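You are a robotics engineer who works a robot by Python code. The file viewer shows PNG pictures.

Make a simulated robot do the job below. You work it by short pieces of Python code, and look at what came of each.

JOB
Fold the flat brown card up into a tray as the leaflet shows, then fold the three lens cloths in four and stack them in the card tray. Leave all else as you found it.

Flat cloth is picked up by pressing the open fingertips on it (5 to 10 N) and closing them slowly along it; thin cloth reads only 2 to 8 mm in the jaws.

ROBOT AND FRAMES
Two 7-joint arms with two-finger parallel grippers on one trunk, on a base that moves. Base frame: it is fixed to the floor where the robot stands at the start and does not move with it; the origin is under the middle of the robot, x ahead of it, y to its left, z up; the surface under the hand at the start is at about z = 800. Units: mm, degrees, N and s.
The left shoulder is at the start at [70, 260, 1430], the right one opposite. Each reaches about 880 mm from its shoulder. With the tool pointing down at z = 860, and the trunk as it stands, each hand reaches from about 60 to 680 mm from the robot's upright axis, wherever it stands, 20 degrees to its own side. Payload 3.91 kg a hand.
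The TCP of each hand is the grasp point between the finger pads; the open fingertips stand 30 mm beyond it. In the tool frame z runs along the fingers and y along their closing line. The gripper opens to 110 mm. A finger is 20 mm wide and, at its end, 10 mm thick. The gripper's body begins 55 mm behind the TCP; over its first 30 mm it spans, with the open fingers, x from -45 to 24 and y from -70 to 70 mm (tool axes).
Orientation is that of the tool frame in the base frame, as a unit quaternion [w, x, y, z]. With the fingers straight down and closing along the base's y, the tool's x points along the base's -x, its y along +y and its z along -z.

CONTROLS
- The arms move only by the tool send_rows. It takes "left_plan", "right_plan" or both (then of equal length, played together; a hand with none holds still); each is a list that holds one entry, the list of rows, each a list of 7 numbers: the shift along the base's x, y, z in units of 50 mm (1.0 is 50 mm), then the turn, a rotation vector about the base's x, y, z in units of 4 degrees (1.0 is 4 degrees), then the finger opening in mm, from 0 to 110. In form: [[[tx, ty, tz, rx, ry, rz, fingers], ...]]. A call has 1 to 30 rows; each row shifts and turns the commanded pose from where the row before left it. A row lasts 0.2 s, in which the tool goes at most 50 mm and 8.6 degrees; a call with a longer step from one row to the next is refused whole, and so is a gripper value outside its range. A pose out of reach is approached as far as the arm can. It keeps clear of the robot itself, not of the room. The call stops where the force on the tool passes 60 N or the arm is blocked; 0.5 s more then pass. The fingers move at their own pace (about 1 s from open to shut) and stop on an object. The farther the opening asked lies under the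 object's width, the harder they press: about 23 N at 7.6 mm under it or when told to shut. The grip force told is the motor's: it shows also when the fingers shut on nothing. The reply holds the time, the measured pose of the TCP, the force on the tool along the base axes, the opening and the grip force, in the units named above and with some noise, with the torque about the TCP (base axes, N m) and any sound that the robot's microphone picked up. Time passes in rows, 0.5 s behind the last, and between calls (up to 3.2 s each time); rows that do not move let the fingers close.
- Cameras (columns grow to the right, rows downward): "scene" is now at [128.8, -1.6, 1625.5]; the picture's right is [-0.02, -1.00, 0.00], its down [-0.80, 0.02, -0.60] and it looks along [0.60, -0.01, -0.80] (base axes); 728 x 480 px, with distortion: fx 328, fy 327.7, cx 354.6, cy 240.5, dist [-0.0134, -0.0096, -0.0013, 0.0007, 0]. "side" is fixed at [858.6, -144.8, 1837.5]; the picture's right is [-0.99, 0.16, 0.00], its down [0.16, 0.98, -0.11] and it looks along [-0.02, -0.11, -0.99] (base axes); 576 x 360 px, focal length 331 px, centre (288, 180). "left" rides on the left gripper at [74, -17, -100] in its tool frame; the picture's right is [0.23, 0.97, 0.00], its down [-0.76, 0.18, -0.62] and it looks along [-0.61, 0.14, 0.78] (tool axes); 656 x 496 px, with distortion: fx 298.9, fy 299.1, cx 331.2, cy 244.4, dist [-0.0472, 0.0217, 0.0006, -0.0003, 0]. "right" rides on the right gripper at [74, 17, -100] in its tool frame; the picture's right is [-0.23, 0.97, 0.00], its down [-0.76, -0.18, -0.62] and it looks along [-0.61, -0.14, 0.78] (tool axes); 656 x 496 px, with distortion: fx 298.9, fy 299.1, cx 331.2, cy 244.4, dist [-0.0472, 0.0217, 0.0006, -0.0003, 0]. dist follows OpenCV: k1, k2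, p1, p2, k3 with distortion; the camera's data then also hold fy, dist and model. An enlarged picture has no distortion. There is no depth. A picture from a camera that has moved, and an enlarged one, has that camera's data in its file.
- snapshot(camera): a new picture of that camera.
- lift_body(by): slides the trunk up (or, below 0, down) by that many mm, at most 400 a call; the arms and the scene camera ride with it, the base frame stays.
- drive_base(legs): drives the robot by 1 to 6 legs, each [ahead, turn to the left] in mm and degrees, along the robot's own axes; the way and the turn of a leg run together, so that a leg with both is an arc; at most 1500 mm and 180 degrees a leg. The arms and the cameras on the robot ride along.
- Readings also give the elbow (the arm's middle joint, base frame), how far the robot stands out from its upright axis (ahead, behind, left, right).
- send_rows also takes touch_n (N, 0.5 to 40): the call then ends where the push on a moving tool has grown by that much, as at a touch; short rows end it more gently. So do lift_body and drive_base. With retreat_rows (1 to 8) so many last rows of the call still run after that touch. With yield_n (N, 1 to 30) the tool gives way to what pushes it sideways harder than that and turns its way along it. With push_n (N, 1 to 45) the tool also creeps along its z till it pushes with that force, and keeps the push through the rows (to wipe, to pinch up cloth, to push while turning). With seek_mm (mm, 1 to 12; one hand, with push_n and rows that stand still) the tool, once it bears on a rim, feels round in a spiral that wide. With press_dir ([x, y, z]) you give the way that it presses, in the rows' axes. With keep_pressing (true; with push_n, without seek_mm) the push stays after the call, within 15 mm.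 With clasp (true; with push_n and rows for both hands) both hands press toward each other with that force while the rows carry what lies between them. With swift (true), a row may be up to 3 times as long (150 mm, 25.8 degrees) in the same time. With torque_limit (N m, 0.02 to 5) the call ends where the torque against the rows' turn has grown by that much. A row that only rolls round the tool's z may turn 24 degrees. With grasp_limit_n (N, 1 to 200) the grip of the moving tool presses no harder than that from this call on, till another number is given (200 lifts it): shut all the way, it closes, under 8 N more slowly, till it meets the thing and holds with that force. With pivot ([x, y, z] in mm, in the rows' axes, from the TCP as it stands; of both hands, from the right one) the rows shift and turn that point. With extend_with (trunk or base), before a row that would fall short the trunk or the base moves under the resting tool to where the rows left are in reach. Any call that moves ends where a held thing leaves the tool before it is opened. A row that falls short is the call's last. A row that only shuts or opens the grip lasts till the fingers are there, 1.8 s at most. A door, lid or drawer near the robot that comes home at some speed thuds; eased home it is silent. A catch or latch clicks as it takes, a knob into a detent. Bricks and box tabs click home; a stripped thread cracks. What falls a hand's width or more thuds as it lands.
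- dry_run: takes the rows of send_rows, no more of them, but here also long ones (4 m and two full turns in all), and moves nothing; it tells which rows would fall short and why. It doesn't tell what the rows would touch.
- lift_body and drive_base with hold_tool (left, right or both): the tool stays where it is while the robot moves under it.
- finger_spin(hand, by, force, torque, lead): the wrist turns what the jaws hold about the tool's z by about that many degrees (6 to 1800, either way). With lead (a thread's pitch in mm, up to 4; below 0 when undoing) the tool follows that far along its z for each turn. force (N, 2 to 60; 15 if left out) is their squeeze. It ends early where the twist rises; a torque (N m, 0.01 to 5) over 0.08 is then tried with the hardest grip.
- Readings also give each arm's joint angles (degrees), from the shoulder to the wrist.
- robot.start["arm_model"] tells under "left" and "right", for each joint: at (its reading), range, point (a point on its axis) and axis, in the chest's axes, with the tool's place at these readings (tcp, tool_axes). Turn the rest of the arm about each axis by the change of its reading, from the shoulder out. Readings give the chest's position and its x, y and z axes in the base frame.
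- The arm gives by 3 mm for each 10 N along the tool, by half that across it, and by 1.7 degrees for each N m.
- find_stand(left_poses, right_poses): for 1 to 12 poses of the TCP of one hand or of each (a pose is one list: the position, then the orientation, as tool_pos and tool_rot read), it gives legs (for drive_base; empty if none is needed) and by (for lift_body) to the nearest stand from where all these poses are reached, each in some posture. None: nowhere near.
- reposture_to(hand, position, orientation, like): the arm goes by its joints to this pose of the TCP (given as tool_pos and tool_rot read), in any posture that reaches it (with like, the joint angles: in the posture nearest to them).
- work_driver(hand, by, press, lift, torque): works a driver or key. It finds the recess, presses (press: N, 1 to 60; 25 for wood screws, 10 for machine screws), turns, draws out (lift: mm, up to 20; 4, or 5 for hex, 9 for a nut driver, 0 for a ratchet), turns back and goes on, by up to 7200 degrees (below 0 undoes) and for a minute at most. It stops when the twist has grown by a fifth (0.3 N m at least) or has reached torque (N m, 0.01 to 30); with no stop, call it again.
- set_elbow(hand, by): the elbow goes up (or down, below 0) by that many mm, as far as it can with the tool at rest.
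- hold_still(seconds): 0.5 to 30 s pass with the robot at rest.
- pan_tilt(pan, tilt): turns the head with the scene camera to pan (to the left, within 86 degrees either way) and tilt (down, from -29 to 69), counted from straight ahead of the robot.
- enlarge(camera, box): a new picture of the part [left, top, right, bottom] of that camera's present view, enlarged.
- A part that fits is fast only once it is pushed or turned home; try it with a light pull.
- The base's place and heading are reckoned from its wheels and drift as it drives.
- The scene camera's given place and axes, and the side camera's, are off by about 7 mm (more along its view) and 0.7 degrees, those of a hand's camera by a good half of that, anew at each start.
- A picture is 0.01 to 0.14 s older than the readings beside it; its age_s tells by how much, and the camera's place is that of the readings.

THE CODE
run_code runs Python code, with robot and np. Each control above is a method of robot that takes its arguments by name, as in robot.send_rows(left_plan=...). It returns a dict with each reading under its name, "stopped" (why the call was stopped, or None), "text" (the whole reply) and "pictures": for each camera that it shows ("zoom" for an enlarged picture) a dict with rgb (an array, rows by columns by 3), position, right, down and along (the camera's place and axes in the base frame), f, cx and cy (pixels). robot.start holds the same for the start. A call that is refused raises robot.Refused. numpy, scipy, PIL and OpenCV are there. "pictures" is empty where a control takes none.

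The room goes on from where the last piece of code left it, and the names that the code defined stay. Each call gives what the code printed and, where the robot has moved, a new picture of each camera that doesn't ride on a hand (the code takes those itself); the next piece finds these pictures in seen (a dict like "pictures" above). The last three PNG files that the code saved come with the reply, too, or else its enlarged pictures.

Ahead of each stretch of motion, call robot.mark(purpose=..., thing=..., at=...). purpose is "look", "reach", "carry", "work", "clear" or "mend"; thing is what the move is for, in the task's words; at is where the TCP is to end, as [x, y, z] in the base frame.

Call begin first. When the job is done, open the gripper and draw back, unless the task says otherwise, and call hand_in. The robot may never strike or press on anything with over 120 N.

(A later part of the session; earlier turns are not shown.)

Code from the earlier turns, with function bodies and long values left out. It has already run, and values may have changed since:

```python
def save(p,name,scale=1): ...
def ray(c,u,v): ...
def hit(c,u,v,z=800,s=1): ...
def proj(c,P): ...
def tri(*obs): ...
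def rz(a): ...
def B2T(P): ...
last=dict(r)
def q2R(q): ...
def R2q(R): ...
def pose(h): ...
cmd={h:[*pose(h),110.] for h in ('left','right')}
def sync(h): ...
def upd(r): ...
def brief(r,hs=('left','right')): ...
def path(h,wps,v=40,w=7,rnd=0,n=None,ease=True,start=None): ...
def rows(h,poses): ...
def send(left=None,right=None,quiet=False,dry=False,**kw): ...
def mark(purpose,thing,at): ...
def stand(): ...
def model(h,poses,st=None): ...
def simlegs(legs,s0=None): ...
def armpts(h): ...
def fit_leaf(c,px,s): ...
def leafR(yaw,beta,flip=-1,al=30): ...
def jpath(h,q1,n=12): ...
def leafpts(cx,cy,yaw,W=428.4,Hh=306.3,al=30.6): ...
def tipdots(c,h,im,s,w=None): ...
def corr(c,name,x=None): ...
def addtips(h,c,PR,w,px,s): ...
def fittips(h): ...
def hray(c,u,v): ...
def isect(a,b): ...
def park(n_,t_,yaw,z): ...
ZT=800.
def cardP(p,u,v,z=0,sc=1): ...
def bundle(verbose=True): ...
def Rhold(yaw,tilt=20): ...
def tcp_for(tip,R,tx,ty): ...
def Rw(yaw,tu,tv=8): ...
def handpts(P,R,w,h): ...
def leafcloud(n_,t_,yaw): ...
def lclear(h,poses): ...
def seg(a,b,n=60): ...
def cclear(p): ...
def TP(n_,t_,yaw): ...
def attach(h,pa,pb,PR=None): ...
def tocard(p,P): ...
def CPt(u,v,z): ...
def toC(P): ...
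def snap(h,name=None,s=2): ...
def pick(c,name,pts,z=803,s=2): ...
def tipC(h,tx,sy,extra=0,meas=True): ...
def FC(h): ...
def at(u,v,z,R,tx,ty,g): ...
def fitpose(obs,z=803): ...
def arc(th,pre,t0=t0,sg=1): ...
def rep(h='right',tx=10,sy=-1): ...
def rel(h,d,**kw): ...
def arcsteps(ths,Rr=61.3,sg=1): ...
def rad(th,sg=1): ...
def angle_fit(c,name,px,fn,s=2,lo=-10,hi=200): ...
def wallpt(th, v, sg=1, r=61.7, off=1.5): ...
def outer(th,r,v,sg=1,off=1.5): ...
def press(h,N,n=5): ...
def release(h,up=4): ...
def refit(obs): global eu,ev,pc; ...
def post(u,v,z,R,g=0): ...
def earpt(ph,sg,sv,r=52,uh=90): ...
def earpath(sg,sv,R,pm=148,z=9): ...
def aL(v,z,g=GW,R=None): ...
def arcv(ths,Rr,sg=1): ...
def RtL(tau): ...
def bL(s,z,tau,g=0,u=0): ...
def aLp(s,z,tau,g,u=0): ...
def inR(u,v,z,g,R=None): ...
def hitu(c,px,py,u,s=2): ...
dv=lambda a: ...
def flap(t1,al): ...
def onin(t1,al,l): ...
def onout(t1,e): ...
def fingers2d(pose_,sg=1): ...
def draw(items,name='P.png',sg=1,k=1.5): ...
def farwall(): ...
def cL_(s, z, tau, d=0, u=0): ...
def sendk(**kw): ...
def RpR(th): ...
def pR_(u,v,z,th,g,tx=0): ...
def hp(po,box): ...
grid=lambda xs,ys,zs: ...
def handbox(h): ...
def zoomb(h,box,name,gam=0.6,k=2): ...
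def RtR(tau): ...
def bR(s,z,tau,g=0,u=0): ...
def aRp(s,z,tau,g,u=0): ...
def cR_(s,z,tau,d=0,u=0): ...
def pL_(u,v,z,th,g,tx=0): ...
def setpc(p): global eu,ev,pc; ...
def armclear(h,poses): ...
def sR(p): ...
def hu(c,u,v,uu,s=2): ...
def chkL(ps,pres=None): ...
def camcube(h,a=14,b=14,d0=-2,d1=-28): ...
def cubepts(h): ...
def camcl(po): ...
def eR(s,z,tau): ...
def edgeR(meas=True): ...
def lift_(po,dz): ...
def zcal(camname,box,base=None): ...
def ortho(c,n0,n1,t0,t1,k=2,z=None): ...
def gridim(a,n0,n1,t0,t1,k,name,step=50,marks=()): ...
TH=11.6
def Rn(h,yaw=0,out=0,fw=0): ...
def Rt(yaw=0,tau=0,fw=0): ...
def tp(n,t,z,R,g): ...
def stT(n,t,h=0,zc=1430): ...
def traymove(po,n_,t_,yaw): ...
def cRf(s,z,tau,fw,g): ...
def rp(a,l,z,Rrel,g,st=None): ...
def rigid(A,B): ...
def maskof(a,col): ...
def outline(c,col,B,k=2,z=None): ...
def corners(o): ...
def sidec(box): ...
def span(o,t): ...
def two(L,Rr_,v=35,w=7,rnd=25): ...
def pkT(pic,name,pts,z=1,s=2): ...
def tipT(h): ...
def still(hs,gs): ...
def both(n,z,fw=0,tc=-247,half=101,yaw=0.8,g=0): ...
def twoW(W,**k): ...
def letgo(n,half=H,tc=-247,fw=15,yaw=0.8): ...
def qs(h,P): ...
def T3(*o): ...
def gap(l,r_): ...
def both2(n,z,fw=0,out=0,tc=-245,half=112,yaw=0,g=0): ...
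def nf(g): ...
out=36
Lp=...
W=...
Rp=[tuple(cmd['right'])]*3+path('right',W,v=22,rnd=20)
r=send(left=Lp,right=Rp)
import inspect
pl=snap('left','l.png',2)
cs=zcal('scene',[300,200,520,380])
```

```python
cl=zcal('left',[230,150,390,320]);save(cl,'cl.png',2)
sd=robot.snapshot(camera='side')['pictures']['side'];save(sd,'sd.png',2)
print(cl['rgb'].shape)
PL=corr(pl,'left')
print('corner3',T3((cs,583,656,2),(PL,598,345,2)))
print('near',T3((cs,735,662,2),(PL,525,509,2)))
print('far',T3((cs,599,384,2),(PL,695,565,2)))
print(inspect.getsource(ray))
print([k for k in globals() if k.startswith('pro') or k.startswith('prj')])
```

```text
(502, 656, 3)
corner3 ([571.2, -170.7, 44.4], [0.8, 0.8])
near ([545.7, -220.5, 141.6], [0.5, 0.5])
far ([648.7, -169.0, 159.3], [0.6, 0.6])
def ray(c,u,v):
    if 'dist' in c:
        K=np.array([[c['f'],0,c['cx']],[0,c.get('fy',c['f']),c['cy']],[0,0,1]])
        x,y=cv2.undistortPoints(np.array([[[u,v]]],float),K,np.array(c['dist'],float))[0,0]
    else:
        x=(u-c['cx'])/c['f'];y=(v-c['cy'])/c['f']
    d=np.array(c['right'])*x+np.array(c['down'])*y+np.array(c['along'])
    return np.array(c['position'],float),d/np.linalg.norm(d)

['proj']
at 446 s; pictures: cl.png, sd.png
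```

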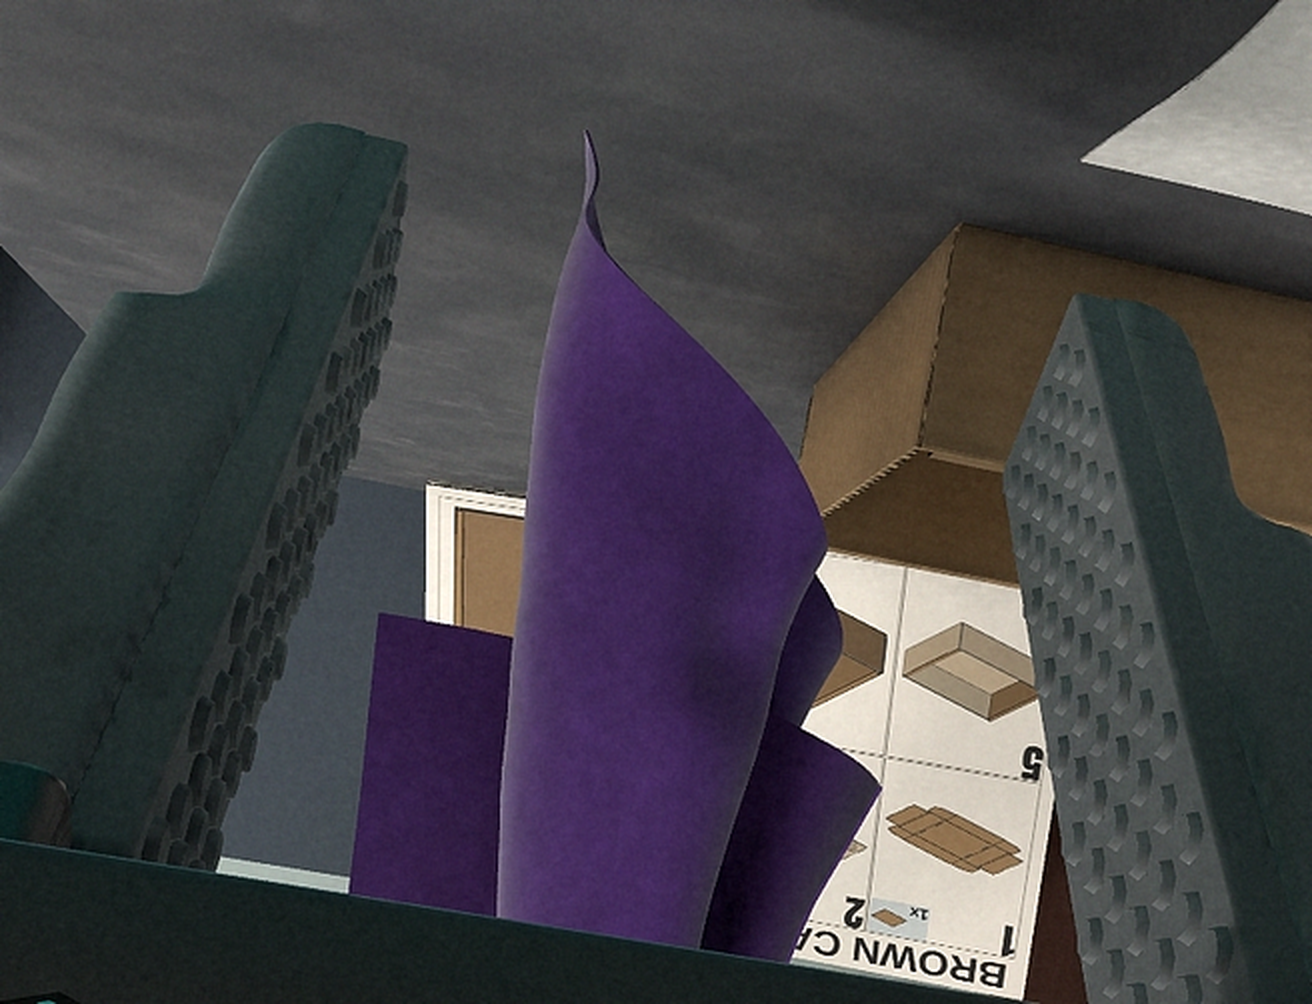

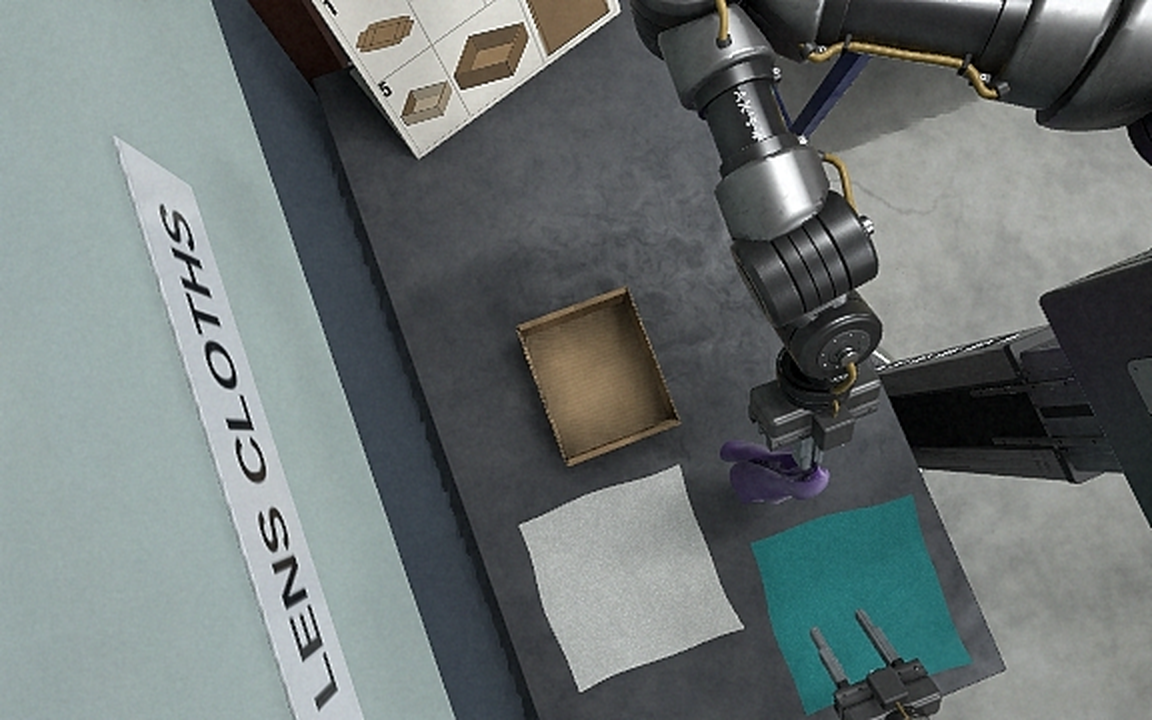

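```python
c1=zcal('scene',[370,248,450,330]);save(c1,'c1.png',2)
c2=zcal('right',[210,0,400,250]);save(c2,'c2.png',2)
c3=sidec([345,200,435,265]);save(c3,'c3.png',2)
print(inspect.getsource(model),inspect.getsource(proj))
```

```text
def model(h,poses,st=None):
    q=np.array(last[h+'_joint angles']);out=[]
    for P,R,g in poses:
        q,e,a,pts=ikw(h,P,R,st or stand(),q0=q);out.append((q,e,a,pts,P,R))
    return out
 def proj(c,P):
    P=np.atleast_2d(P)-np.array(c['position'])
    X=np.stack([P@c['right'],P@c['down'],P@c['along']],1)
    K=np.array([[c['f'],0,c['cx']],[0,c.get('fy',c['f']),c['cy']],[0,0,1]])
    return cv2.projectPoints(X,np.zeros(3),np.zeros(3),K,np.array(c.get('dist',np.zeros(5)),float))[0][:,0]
at 446 s; pictures: c1.png, c2.png, c3.png
```

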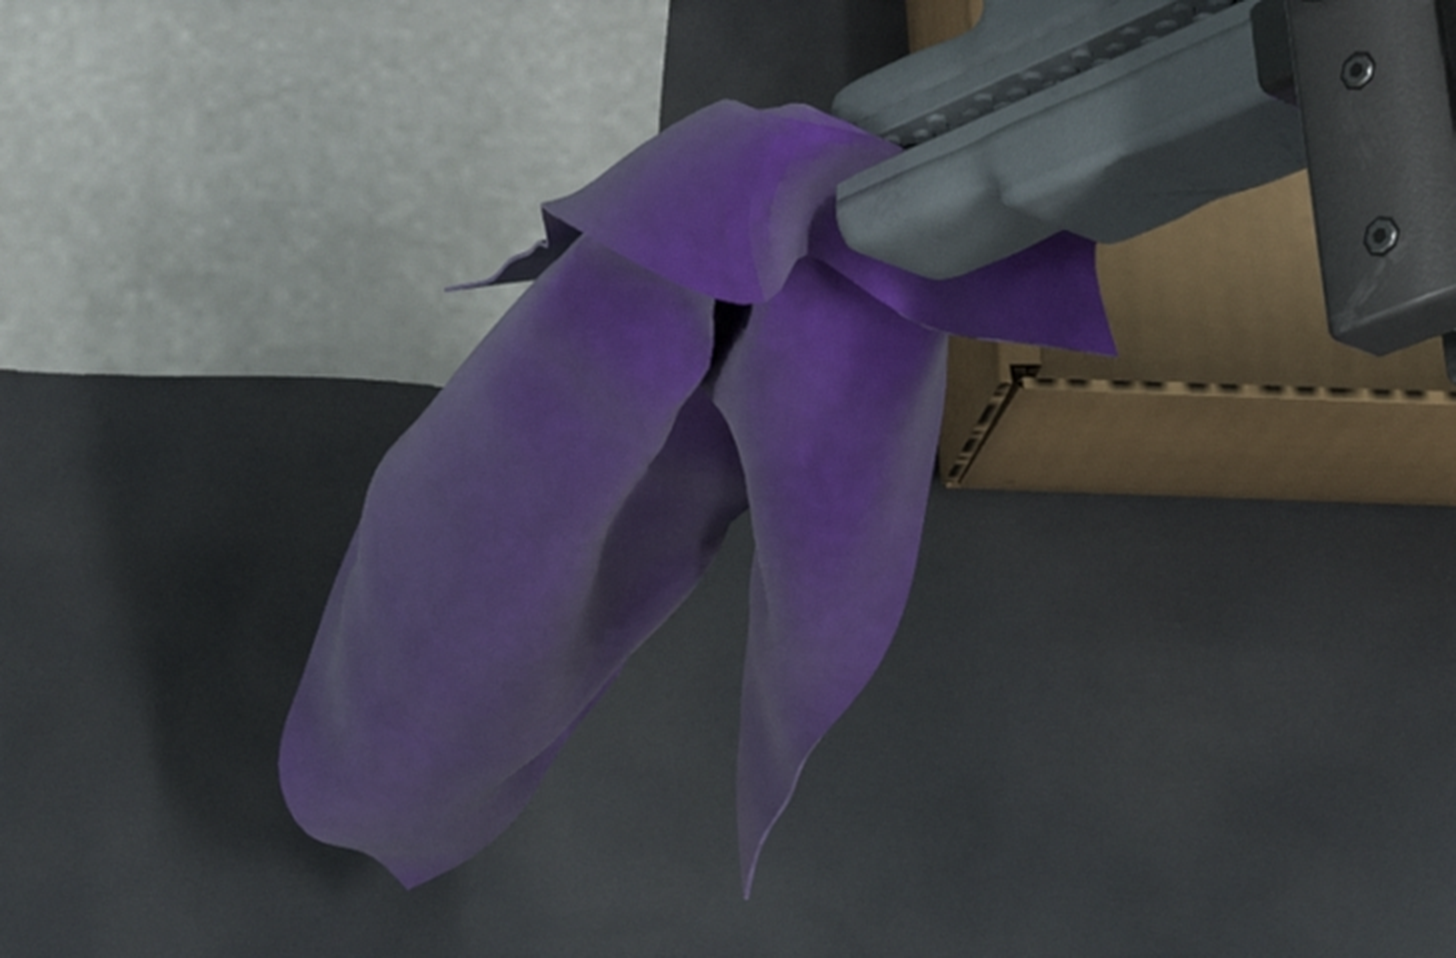

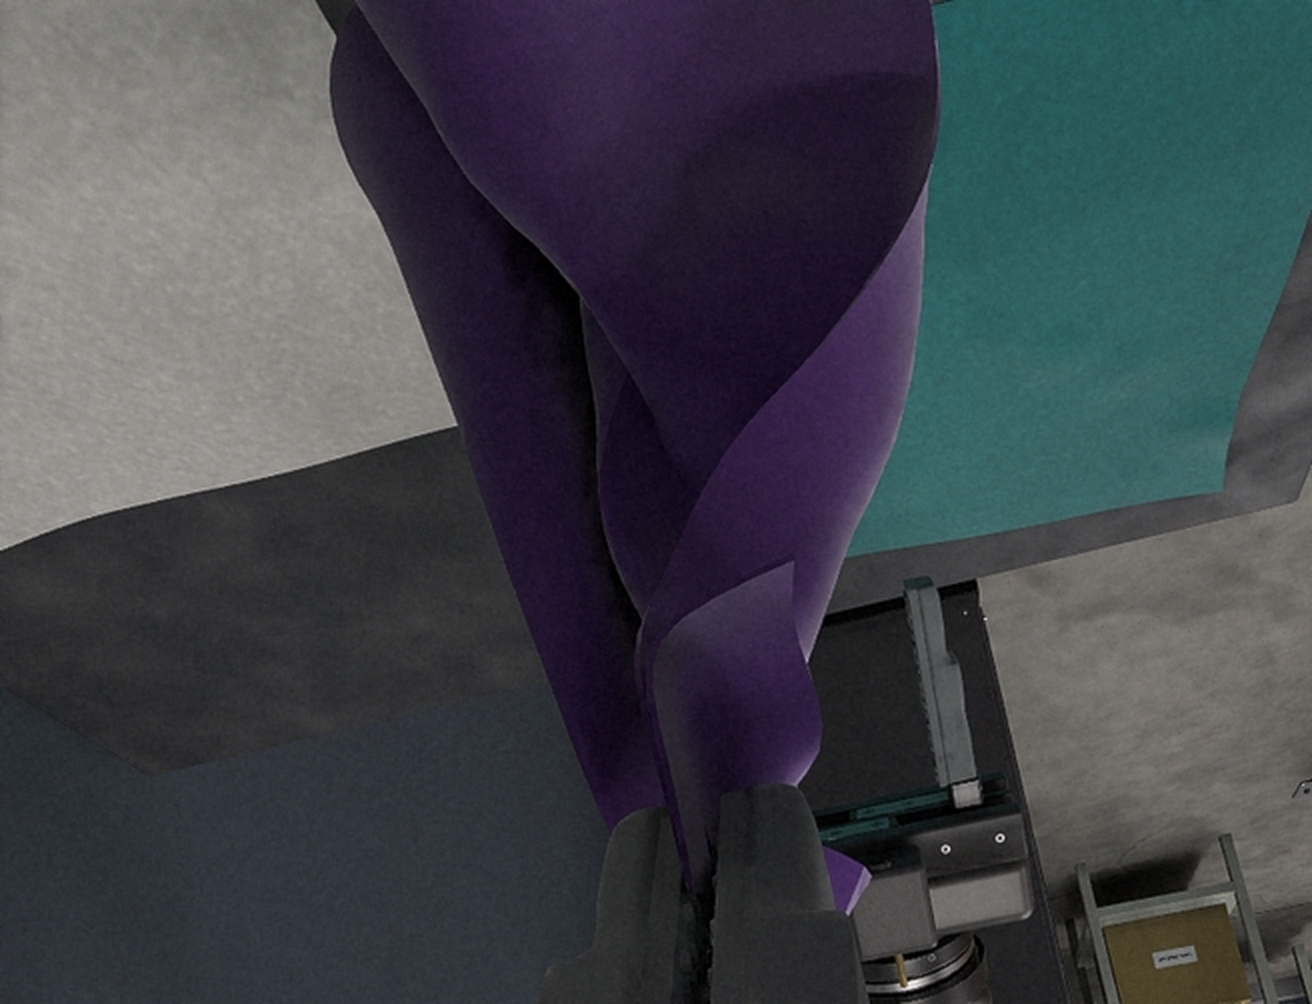

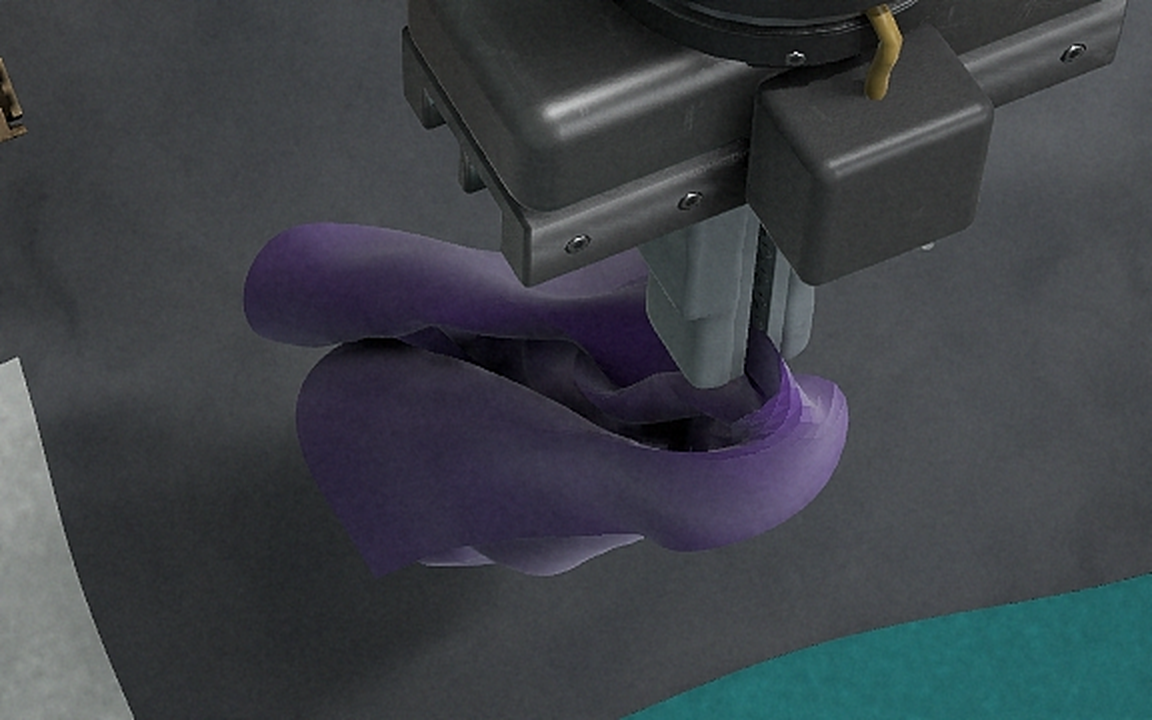

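```python
def vT(v): return np.array([v@nn3,v@tt3,v[2]])
nn3=rz(TH)@np.array([1,0,0.]);tt3=rz(TH)@np.array([0,1,0.])
def toT(P): return (B2T(P)-[0,0,ZT])
print('corner4 head+side',T3((c1,445,290,2),(c3,375,575,2)),' head+left',T3((c1,445,290,2),(cl,880,790,2)))
def epi(ca,pa,cb,poly,s=2):
    # point of camera a matched against a polyline of camera b
    best=None
    for a,b in zip(poly,poly[1:]):
        for f in np.linspace(0,1,60):
            p=np.array(a)*(1-f)+np.array(b)*f
            P,e=tri((ca,*pa,s),(cb,*p,s))
            if best is None or e[0]<best[1][0]: best=(toT(P).round(1),e,p.round())
    return best
# edge 4-1 in side view, edge 4-3 in side view against left cam polylines
e41=[(880,790),(850,845),(815,905),(790,960)];e43=[(880,790),(868,770),(850,757),(810,735),(770,715)]
for p in [(420,562),(480,548)]: print('41',epi(c3,p,cl,e41))
for p in [(350,530),(325,485),(302,435)]: print('43',epi(c3,p,cl,e43))
for p in [(850,845),(815,905),(790,960)]: print('41 L',epi(cl,p,c3,[(375,575),(420,562),(480,548),(560,537),(645,537)]))
for p in [(868,770),(850,757),(810,735),(770,715)]: print('43 L',epi(cl,p,c3,[(375,575),(350,530),(325,485),(302,435),(297,400),(310,365),(350,343),(400,342)]))
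```

```text
corner4 head+side ([649.4, -169.0, 157.5], [0.4, 0.4])  head+left ([648.6, -168.2, 160.7], [0.3, 0.3])
41 (array([ 642.9, -172.3,  179. ]), [0.0, 0.0], array([830., 879.]))
41 (array([ 635.3, -173.1,  195.9]), [2.5, 2.5], array([790., 960.]))
43 (array([ 651.3, -181.5,  160. ]), [0.0, 0.0], array([878., 786.]))
43 (array([ 652.4, -192.9,  158.1]), [0.0, 0.0], array([872., 777.]))
43 (array([ 652.6, -205.2,  155.9]), [0.0, 0.0], array([863., 766.]))
41 L (array([ 645.4, -171.4,  172.1]), [0.0, 0.0], array([403., 567.]))
41 L (array([ 640.9, -172.9,  184.4]), [0.1, 0.1], array([433., 559.]))
41 L (array([ 638. , -174.2,  195.5]), [0.0, 0.0], array([457., 553.]))
43 L (array([ 652.3, -197.1,  156.7]), [0.0, 0.0], array([317., 467.]))
43 L (array([ 650.8, -210.5,  154.3]), [0.0, 0.0], array([299., 411.]))
43 L (array([ 642.8, -219.1,  150.8]), [0.0, 0.0], array([313., 364.]))
43 L (array([ 633.4, -219.8,  148. ]), [0.0, 0.0], array([345., 346.]))
at 446 s; pictures: none, as the robot has not moved
```

```python
C4=np.array([649,-168.5,159.5]);e1=np.array([-0.3,-0.15,0.94]);e3=np.array([0.08,-0.99,-0.1])
e3/=np.linalg.norm(e3);e1-=e3*(e1@e3)*0;e1/=np.linalg.norm(e1)
for out in (70,80,90,100):
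    Rg=Rn('left',3,out,-17);d=vT(Rg[:,2]);tip=C4+26*e3+13*e1
    pre=tip-d*60
    ps=path('left',[tp(*pre,Rg,34),tp(*tip,Rg,34)],v=35,w=7,rnd=10)
    m=model('left',ps)
    print(out,d.round(2),vT(Rg[:,1]).round(2),tip.round(),len(ps),[x[0].round() for x in m[-1:]],round(max(x[1] for x in m),1),'gap',gap(ps[-1],cmd['right']),'minz',min(p[2] for p in m[-1][3]).round())
print(last['left_joint angles'],last['right_joint angles'])
```

```text
70 [ 0.15 -0.93 -0.33] [0.95 0.05 0.29] [ 647. -196.  169.] 9 [array([ 42.,  26., -98.,  97.,   1.,   0.,  23.])] 0.0 gap 194 minz 1023.0
80 [ 0.1  -0.98 -0.17] [0.95 0.05 0.29] [ 647. -196.  169.] 9 [array([ 39.,  25., -97.,  89.,   4.,  16.,  22.])] 0.0 gap 212 minz 996.0
90 [ 0.05 -1.   -0.  ] [0.95 0.05 0.29] [ 647. -196.  169.] 11 [array([ 36.,  23., -96.,  80.,   7.,  32.,  21.])] 0.0 gap 230 minz 969.0
100 [ 0.   -0.99  0.17] [0.95 0.05 0.29] [ 647. -196.  169.] 12 [array([ 33.,  18., -93.,  68.,  10.,  49.,  22.])] 0.0 gap 248 minz 933.0
[53.0, 50.1, -105.4, 111.9, -21.2, -4.5, 38.5] [76.8, 45.7, -91.7, 140.5, -53.0, -15.3, 86.9]
at 446 s; pictures: none, as the robot has not moved
```

```python
Rg=Rn('left',3,88,-17);d=vT(Rg[:,2]);tip=C4+26*e3+13*e1
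mark('mend','purple lens cloth',tp(*tip,Rg,32)[0])
ps=path('left',[tp(*(tip-d*90),Rn('left',3,80,-14),36),tp(*(tip-d*42),Rg,32)],v=35,w=7,rnd=20)
send(left=ps,dry=True)
r=send(left=ps)
cl=zcal('left',[200,100,440,320]);save(cl,'cl.png',2)
c1=zcal('scene',[340,248,450,330]);save(c1,'c1.png',2)
c3=sidec([340,215,440,280]);save(c3,'c3.png',2)
print(tipT('left'))
```

```text
every row is in reach
t 448.6 stopped: None
  left [655.6   8.2 968.8] z [0.263, -0.964, -0.037] F [-0.3, -0.2, -0.2] M [-0.02, 0.0, 0.05] w 32.9 g 0.1 q [37.0, 28.5, -95.8, 83.6, 6.5, 31.9, 21.2] el [451.0, 397.0, 1151.0]
  > left joints allow a turn about the tool's z of: [220.0, -200.0]
  > stops so far: 5, the hardest at 78 N
[ 645.8 -153.7  167.7]
at 449 s; pictures: scene, side, cl.png, c1.png, c3.png
```

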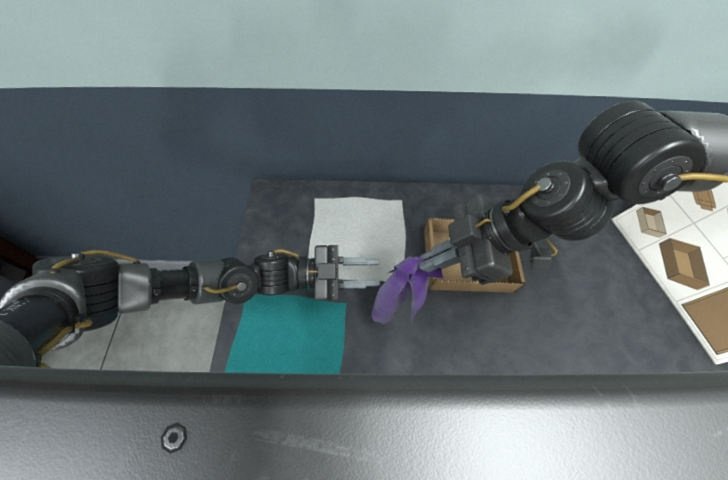

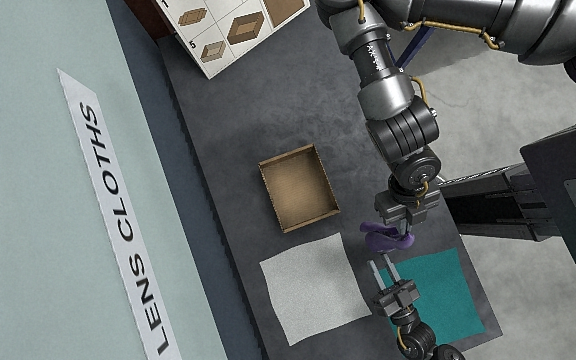

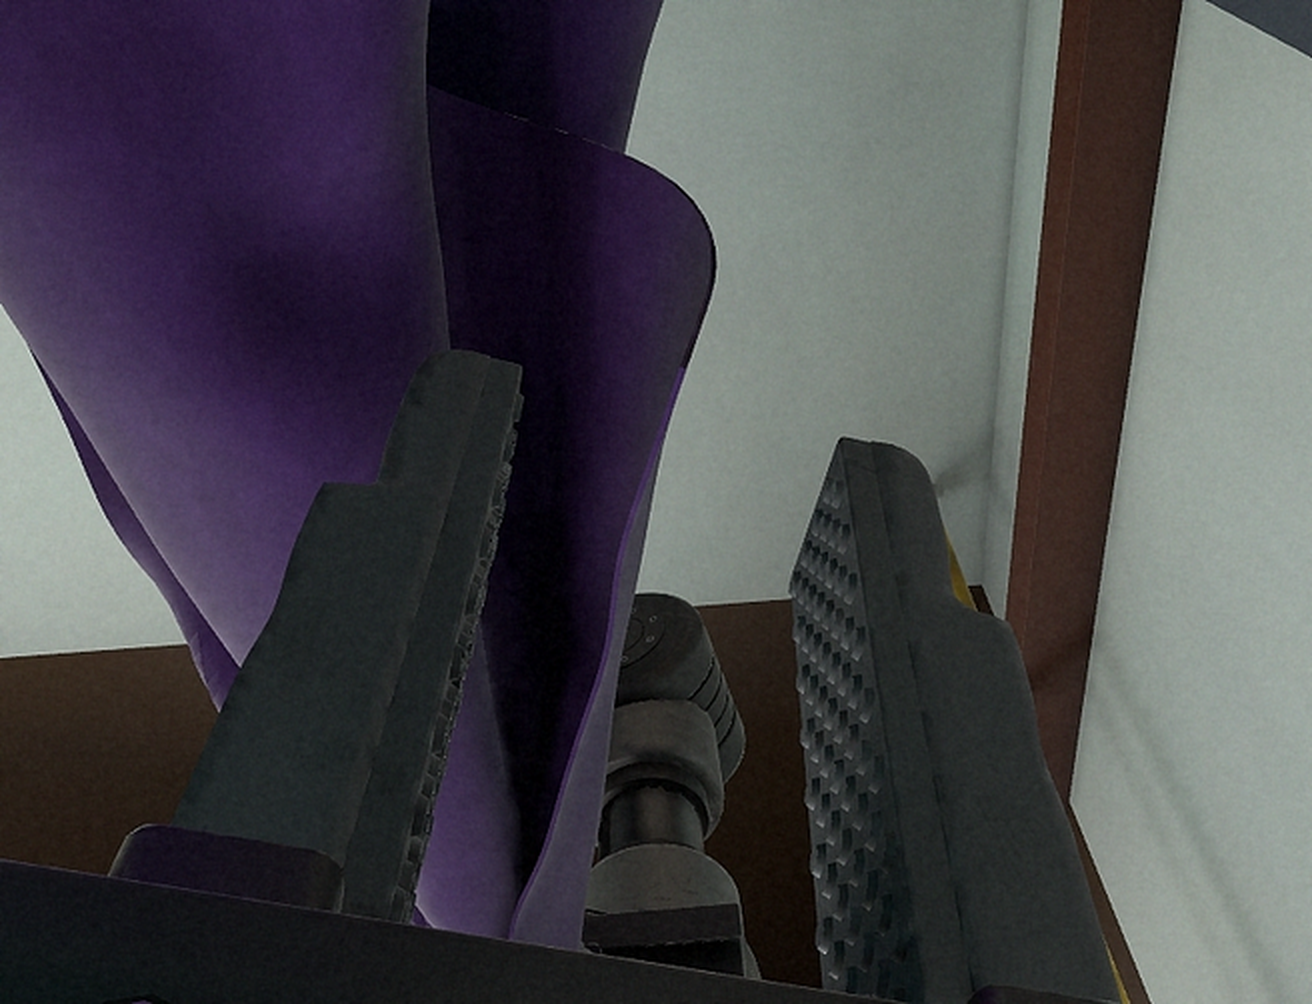

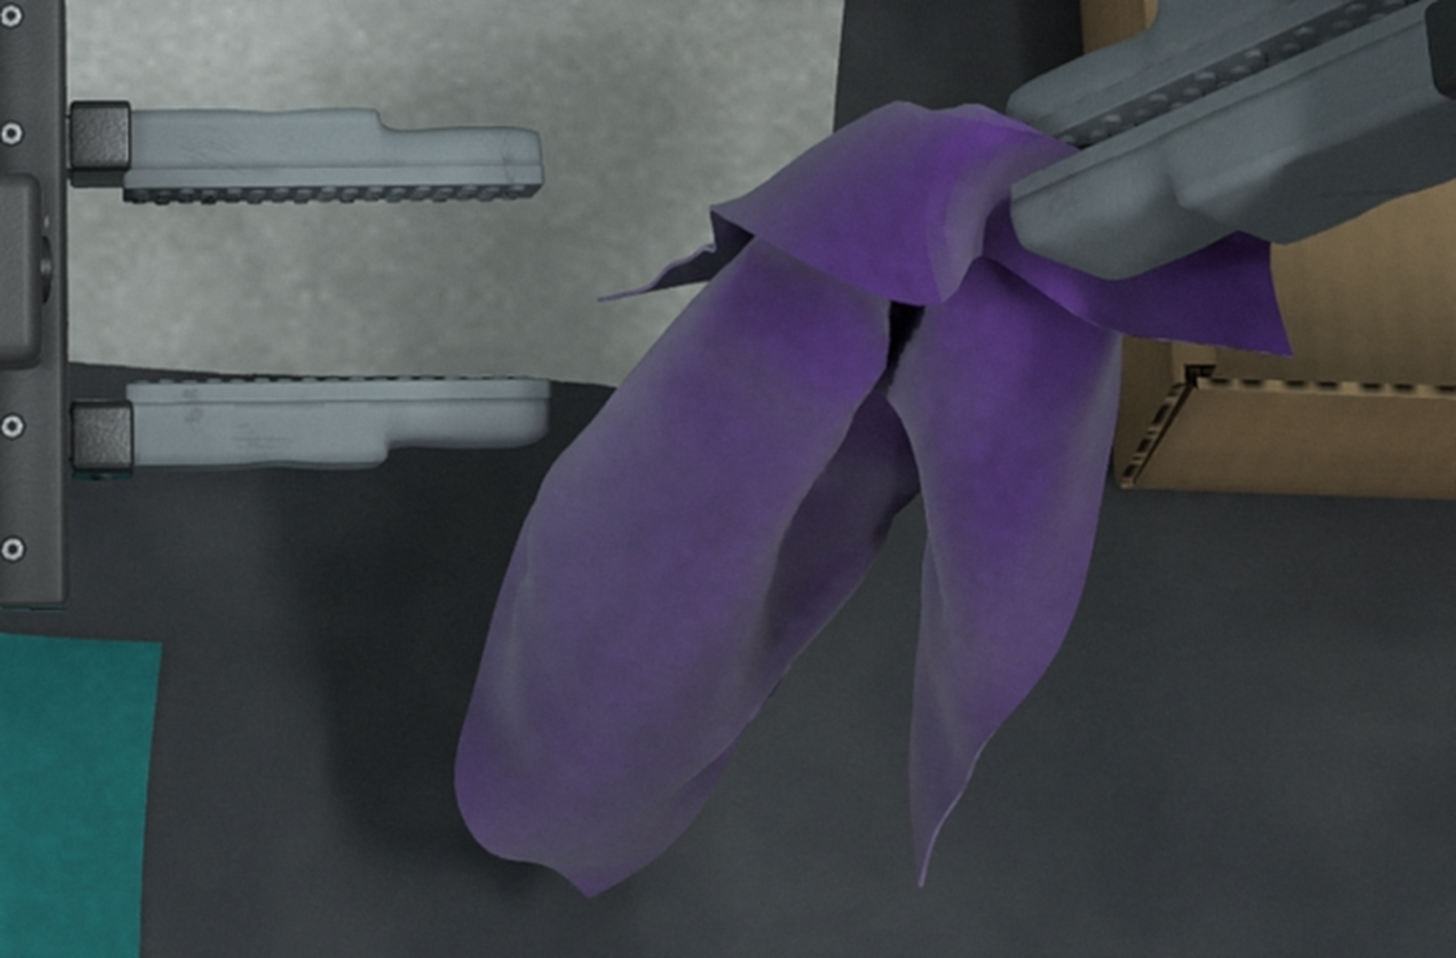

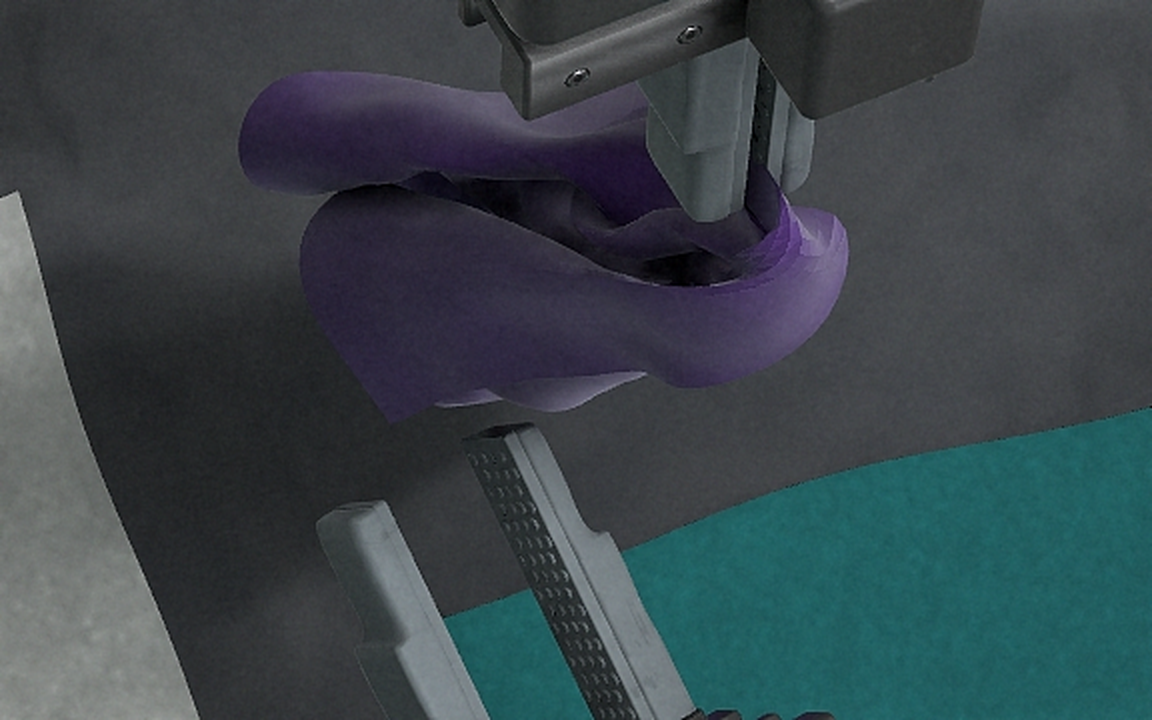

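```python
print(T3((c1,598,299,2),(c3,392,422,2),(cl,683,368,2)))
tip2=tip+np.array([0,1,0])
ps=path('left',[tp(*(tip2-d*8),Rg,26),tp(*tip2,Rg,20)],v=18,w=7)+[tp(*tip2,Rg,g) for g in (10,0,0,0)]
r=send(left=ps)
c1=zcal('scene',[340,248,450,330]);save(c1,'c1.png',2)
c3=sidec([340,215,440,280]);save(c3,'c3.png',2)
```

```text
([647.6, -165.0, 159.7], [0.9, 0.8, 1.3])
t 452.1 stopped: None
  left [666.9 -31.1 966.9] z [0.26, -0.965, -0.037] F [-0.3, -0.5, -0.5] M [-0.07, -0.03, 0.06] w 1.7 g 22.7 q [36.7, 23.3, -95.0, 80.7, 5.8, 29.7, 21.1] el [464.0, 367.0, 1140.0]
  > left joints allow a turn about the tool's z of: [220.0, -200.0]
  > stops so far: 5, the hardest at 78 N
at 452 s; pictures: scene, side, c1.png, c3.png
```

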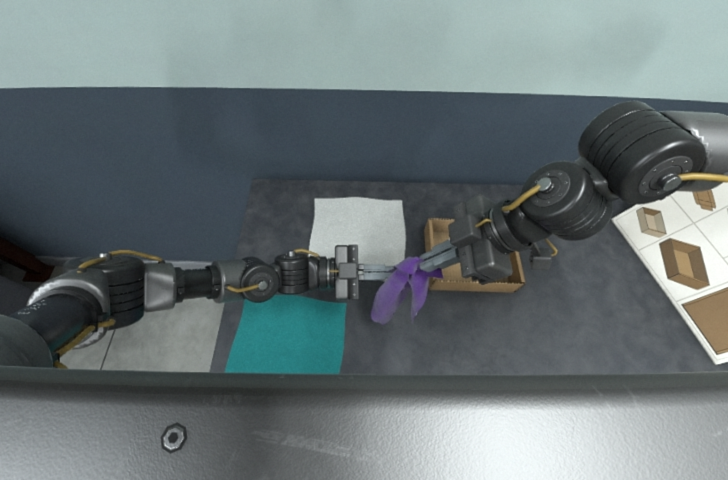

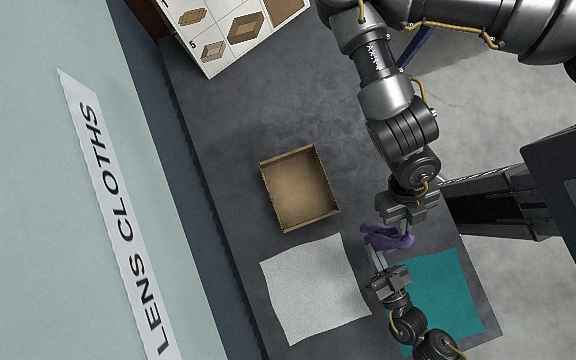

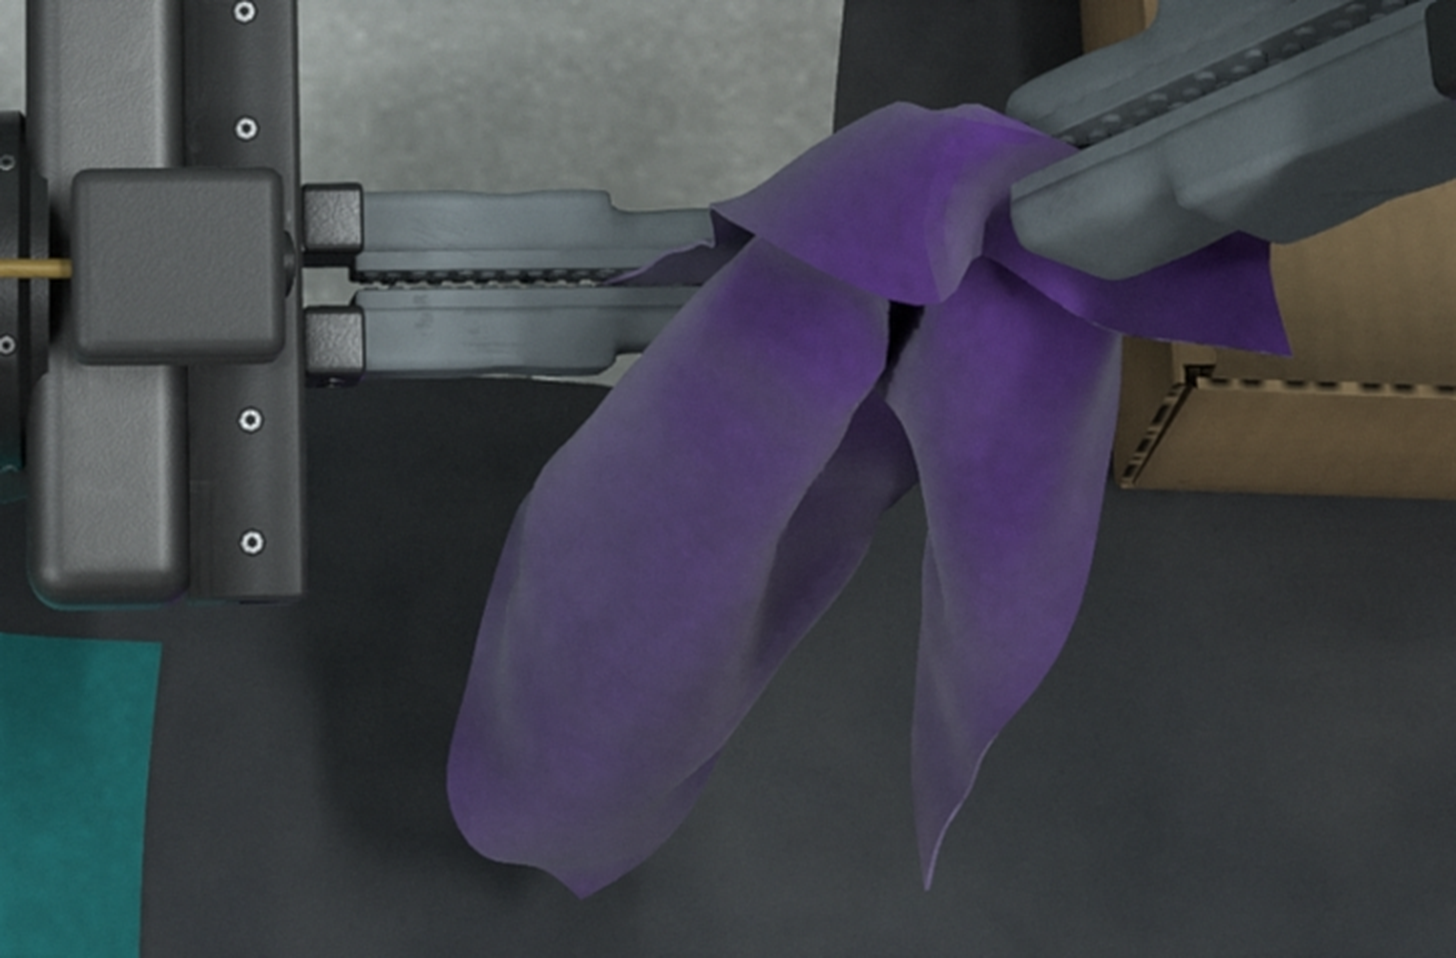

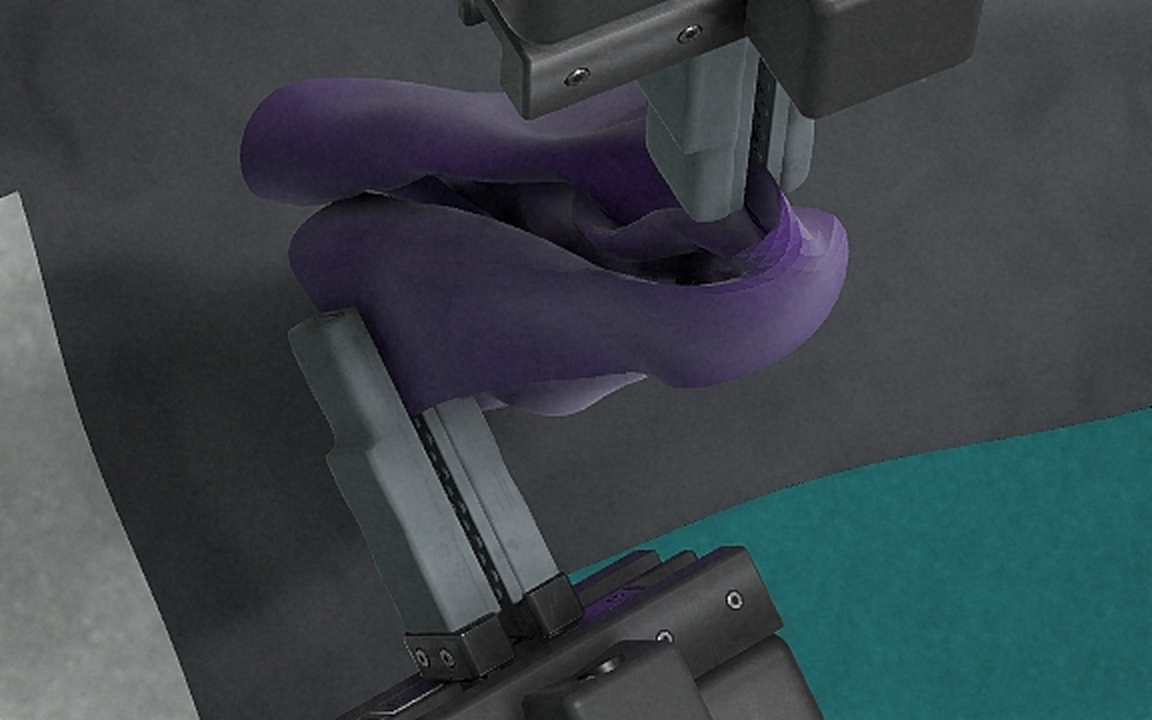

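```python
cmd['left'][2]=0
Ls=[tp(650,-130,190,Rn('left',2,66,-12),0),tp(652,-115,245,Rn('left',1,38,-6),0),tp(655,-128,295,Rn('left',0,12,0),0)]
Rs=[tp(615,-245,308,Rn('right',0,30),0),tp(640,-295,285,Rn('right',0,20),0),tp(655,-326,265,Rn('right',0,12),0)]
pl_=two(Ls,Rs,v=30,w=6,rnd=25)
print(len(pl_['left']),[round(float(np.linalg.norm((a[0]+a[1]@[0,0,30])-(b[0]+b[1]@[0,0,30])))) for a,b in zip(pl_['left'],pl_['right'])],min(gap(a,b) for a,b in zip(pl_['left'],pl_['right'])))
send(**pl_,dry=True)
for h in ('left','right'):
    m=model(h,pl_[h]);print(h,[x[0].round() for x in m[::4]],m[-1][0].round(),round(max(x[1] for x in m),1))
```

```text
15 [157, 155, 157, 162, 167, 167, 168, 171, 176, 181, 184, 187, 192, 197, 200] 143
every row is in reach
left [array([ 38.,  25., -95.,  85.,   5.,  26.,  21.]), array([ 48.,  36., -97., 107.,  -8.,  -3.,  32.]), array([ 67.,  31., -99., 120., -35., -24.,  65.]), array([  87.,   12., -101.,  118.,  -63.,  -14.,  100.])] [  91.    6. -101.  114.  -68.   -7.  105.] 0.0
right [array([ 77.,  46., -92., 141., -53., -15.,  87.]), array([ 80.,  47., -94., 138., -59., -12.,  86.]), array([ 82.,  47., -96., 134., -63., -11.,  85.]), array([ 83.,  45., -98., 131., -69., -11.,  83.])] [ 83.  45. -99. 129. -70. -11.  83.] 0.0
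at 452 s; pictures: scene, side
```

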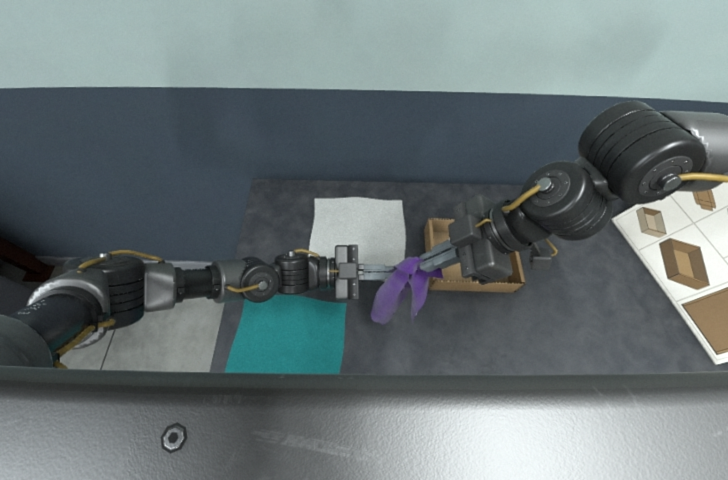

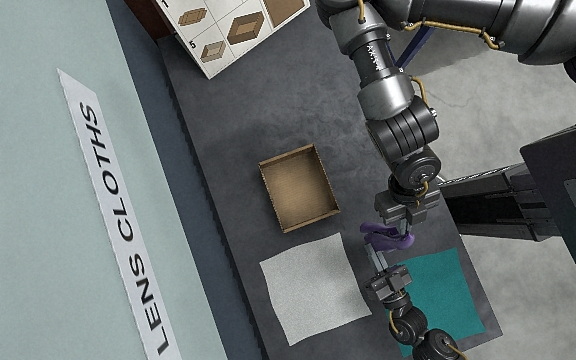

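```python
Ls=[tp(646,-130,190,Rn('left',2,66,-12),0),tp(642,-115,245,Rn('left',1,38,-6),0),tp(640,-128,297,Rn('left',0,12,0),0)]
Rs=[tp(612,-245,308,Rn('right',0,30),0),tp(628,-295,287,Rn('right',0,20),0),tp(640,-328,267,Rn('right',0,12),0)]
pl_=two(Ls,Rs,v=26,w=5.5,rnd=25)
mark('mend','purple lens cloth',Ls[-1][0])
r=send(**pl_)
c1=zcal('scene',[300,200,520,380]);save(c1,'c1.png',2)
c3=sidec([320,160,480,300]);save(c3,'c3.png',2)
pr=snap('right','r.png',2)
```

```text
t 455.9 stopped: None
  left [ 653.1   10.7 1123.2] z [0.04, -0.197, -0.98] F [-0.2, -1.1, -0.3] M [0.09, -0.06, 0.01] w 1.7 g 23.1 q [91.2, 5.4, -101.5, 116.3, -68.2, -7.6, 107.7] el [653.0, 292.0, 1431.0]
  right [ 695.3 -198.9 1093.6] z [-0.038, 0.198, -0.979] F [-0.4, 0.0, 1.2] M [0.07, -0.03, -0.04] w 2.5 g 23.5 q [82.6, 45.0, -98.5, 132.0, -71.2, -12.6, 85.6] el [738.0, -481.0, 1387.0]
  > left joints allow a turn about the tool's z of: [280.0, -60.0]
  > right joints allow a turn about the tool's z of: [80.0, -250.0]
  > stops so far: 5, the hardest at 78 N
at 458 s; pictures: scene, side, c1.png, c3.png, r.png
```

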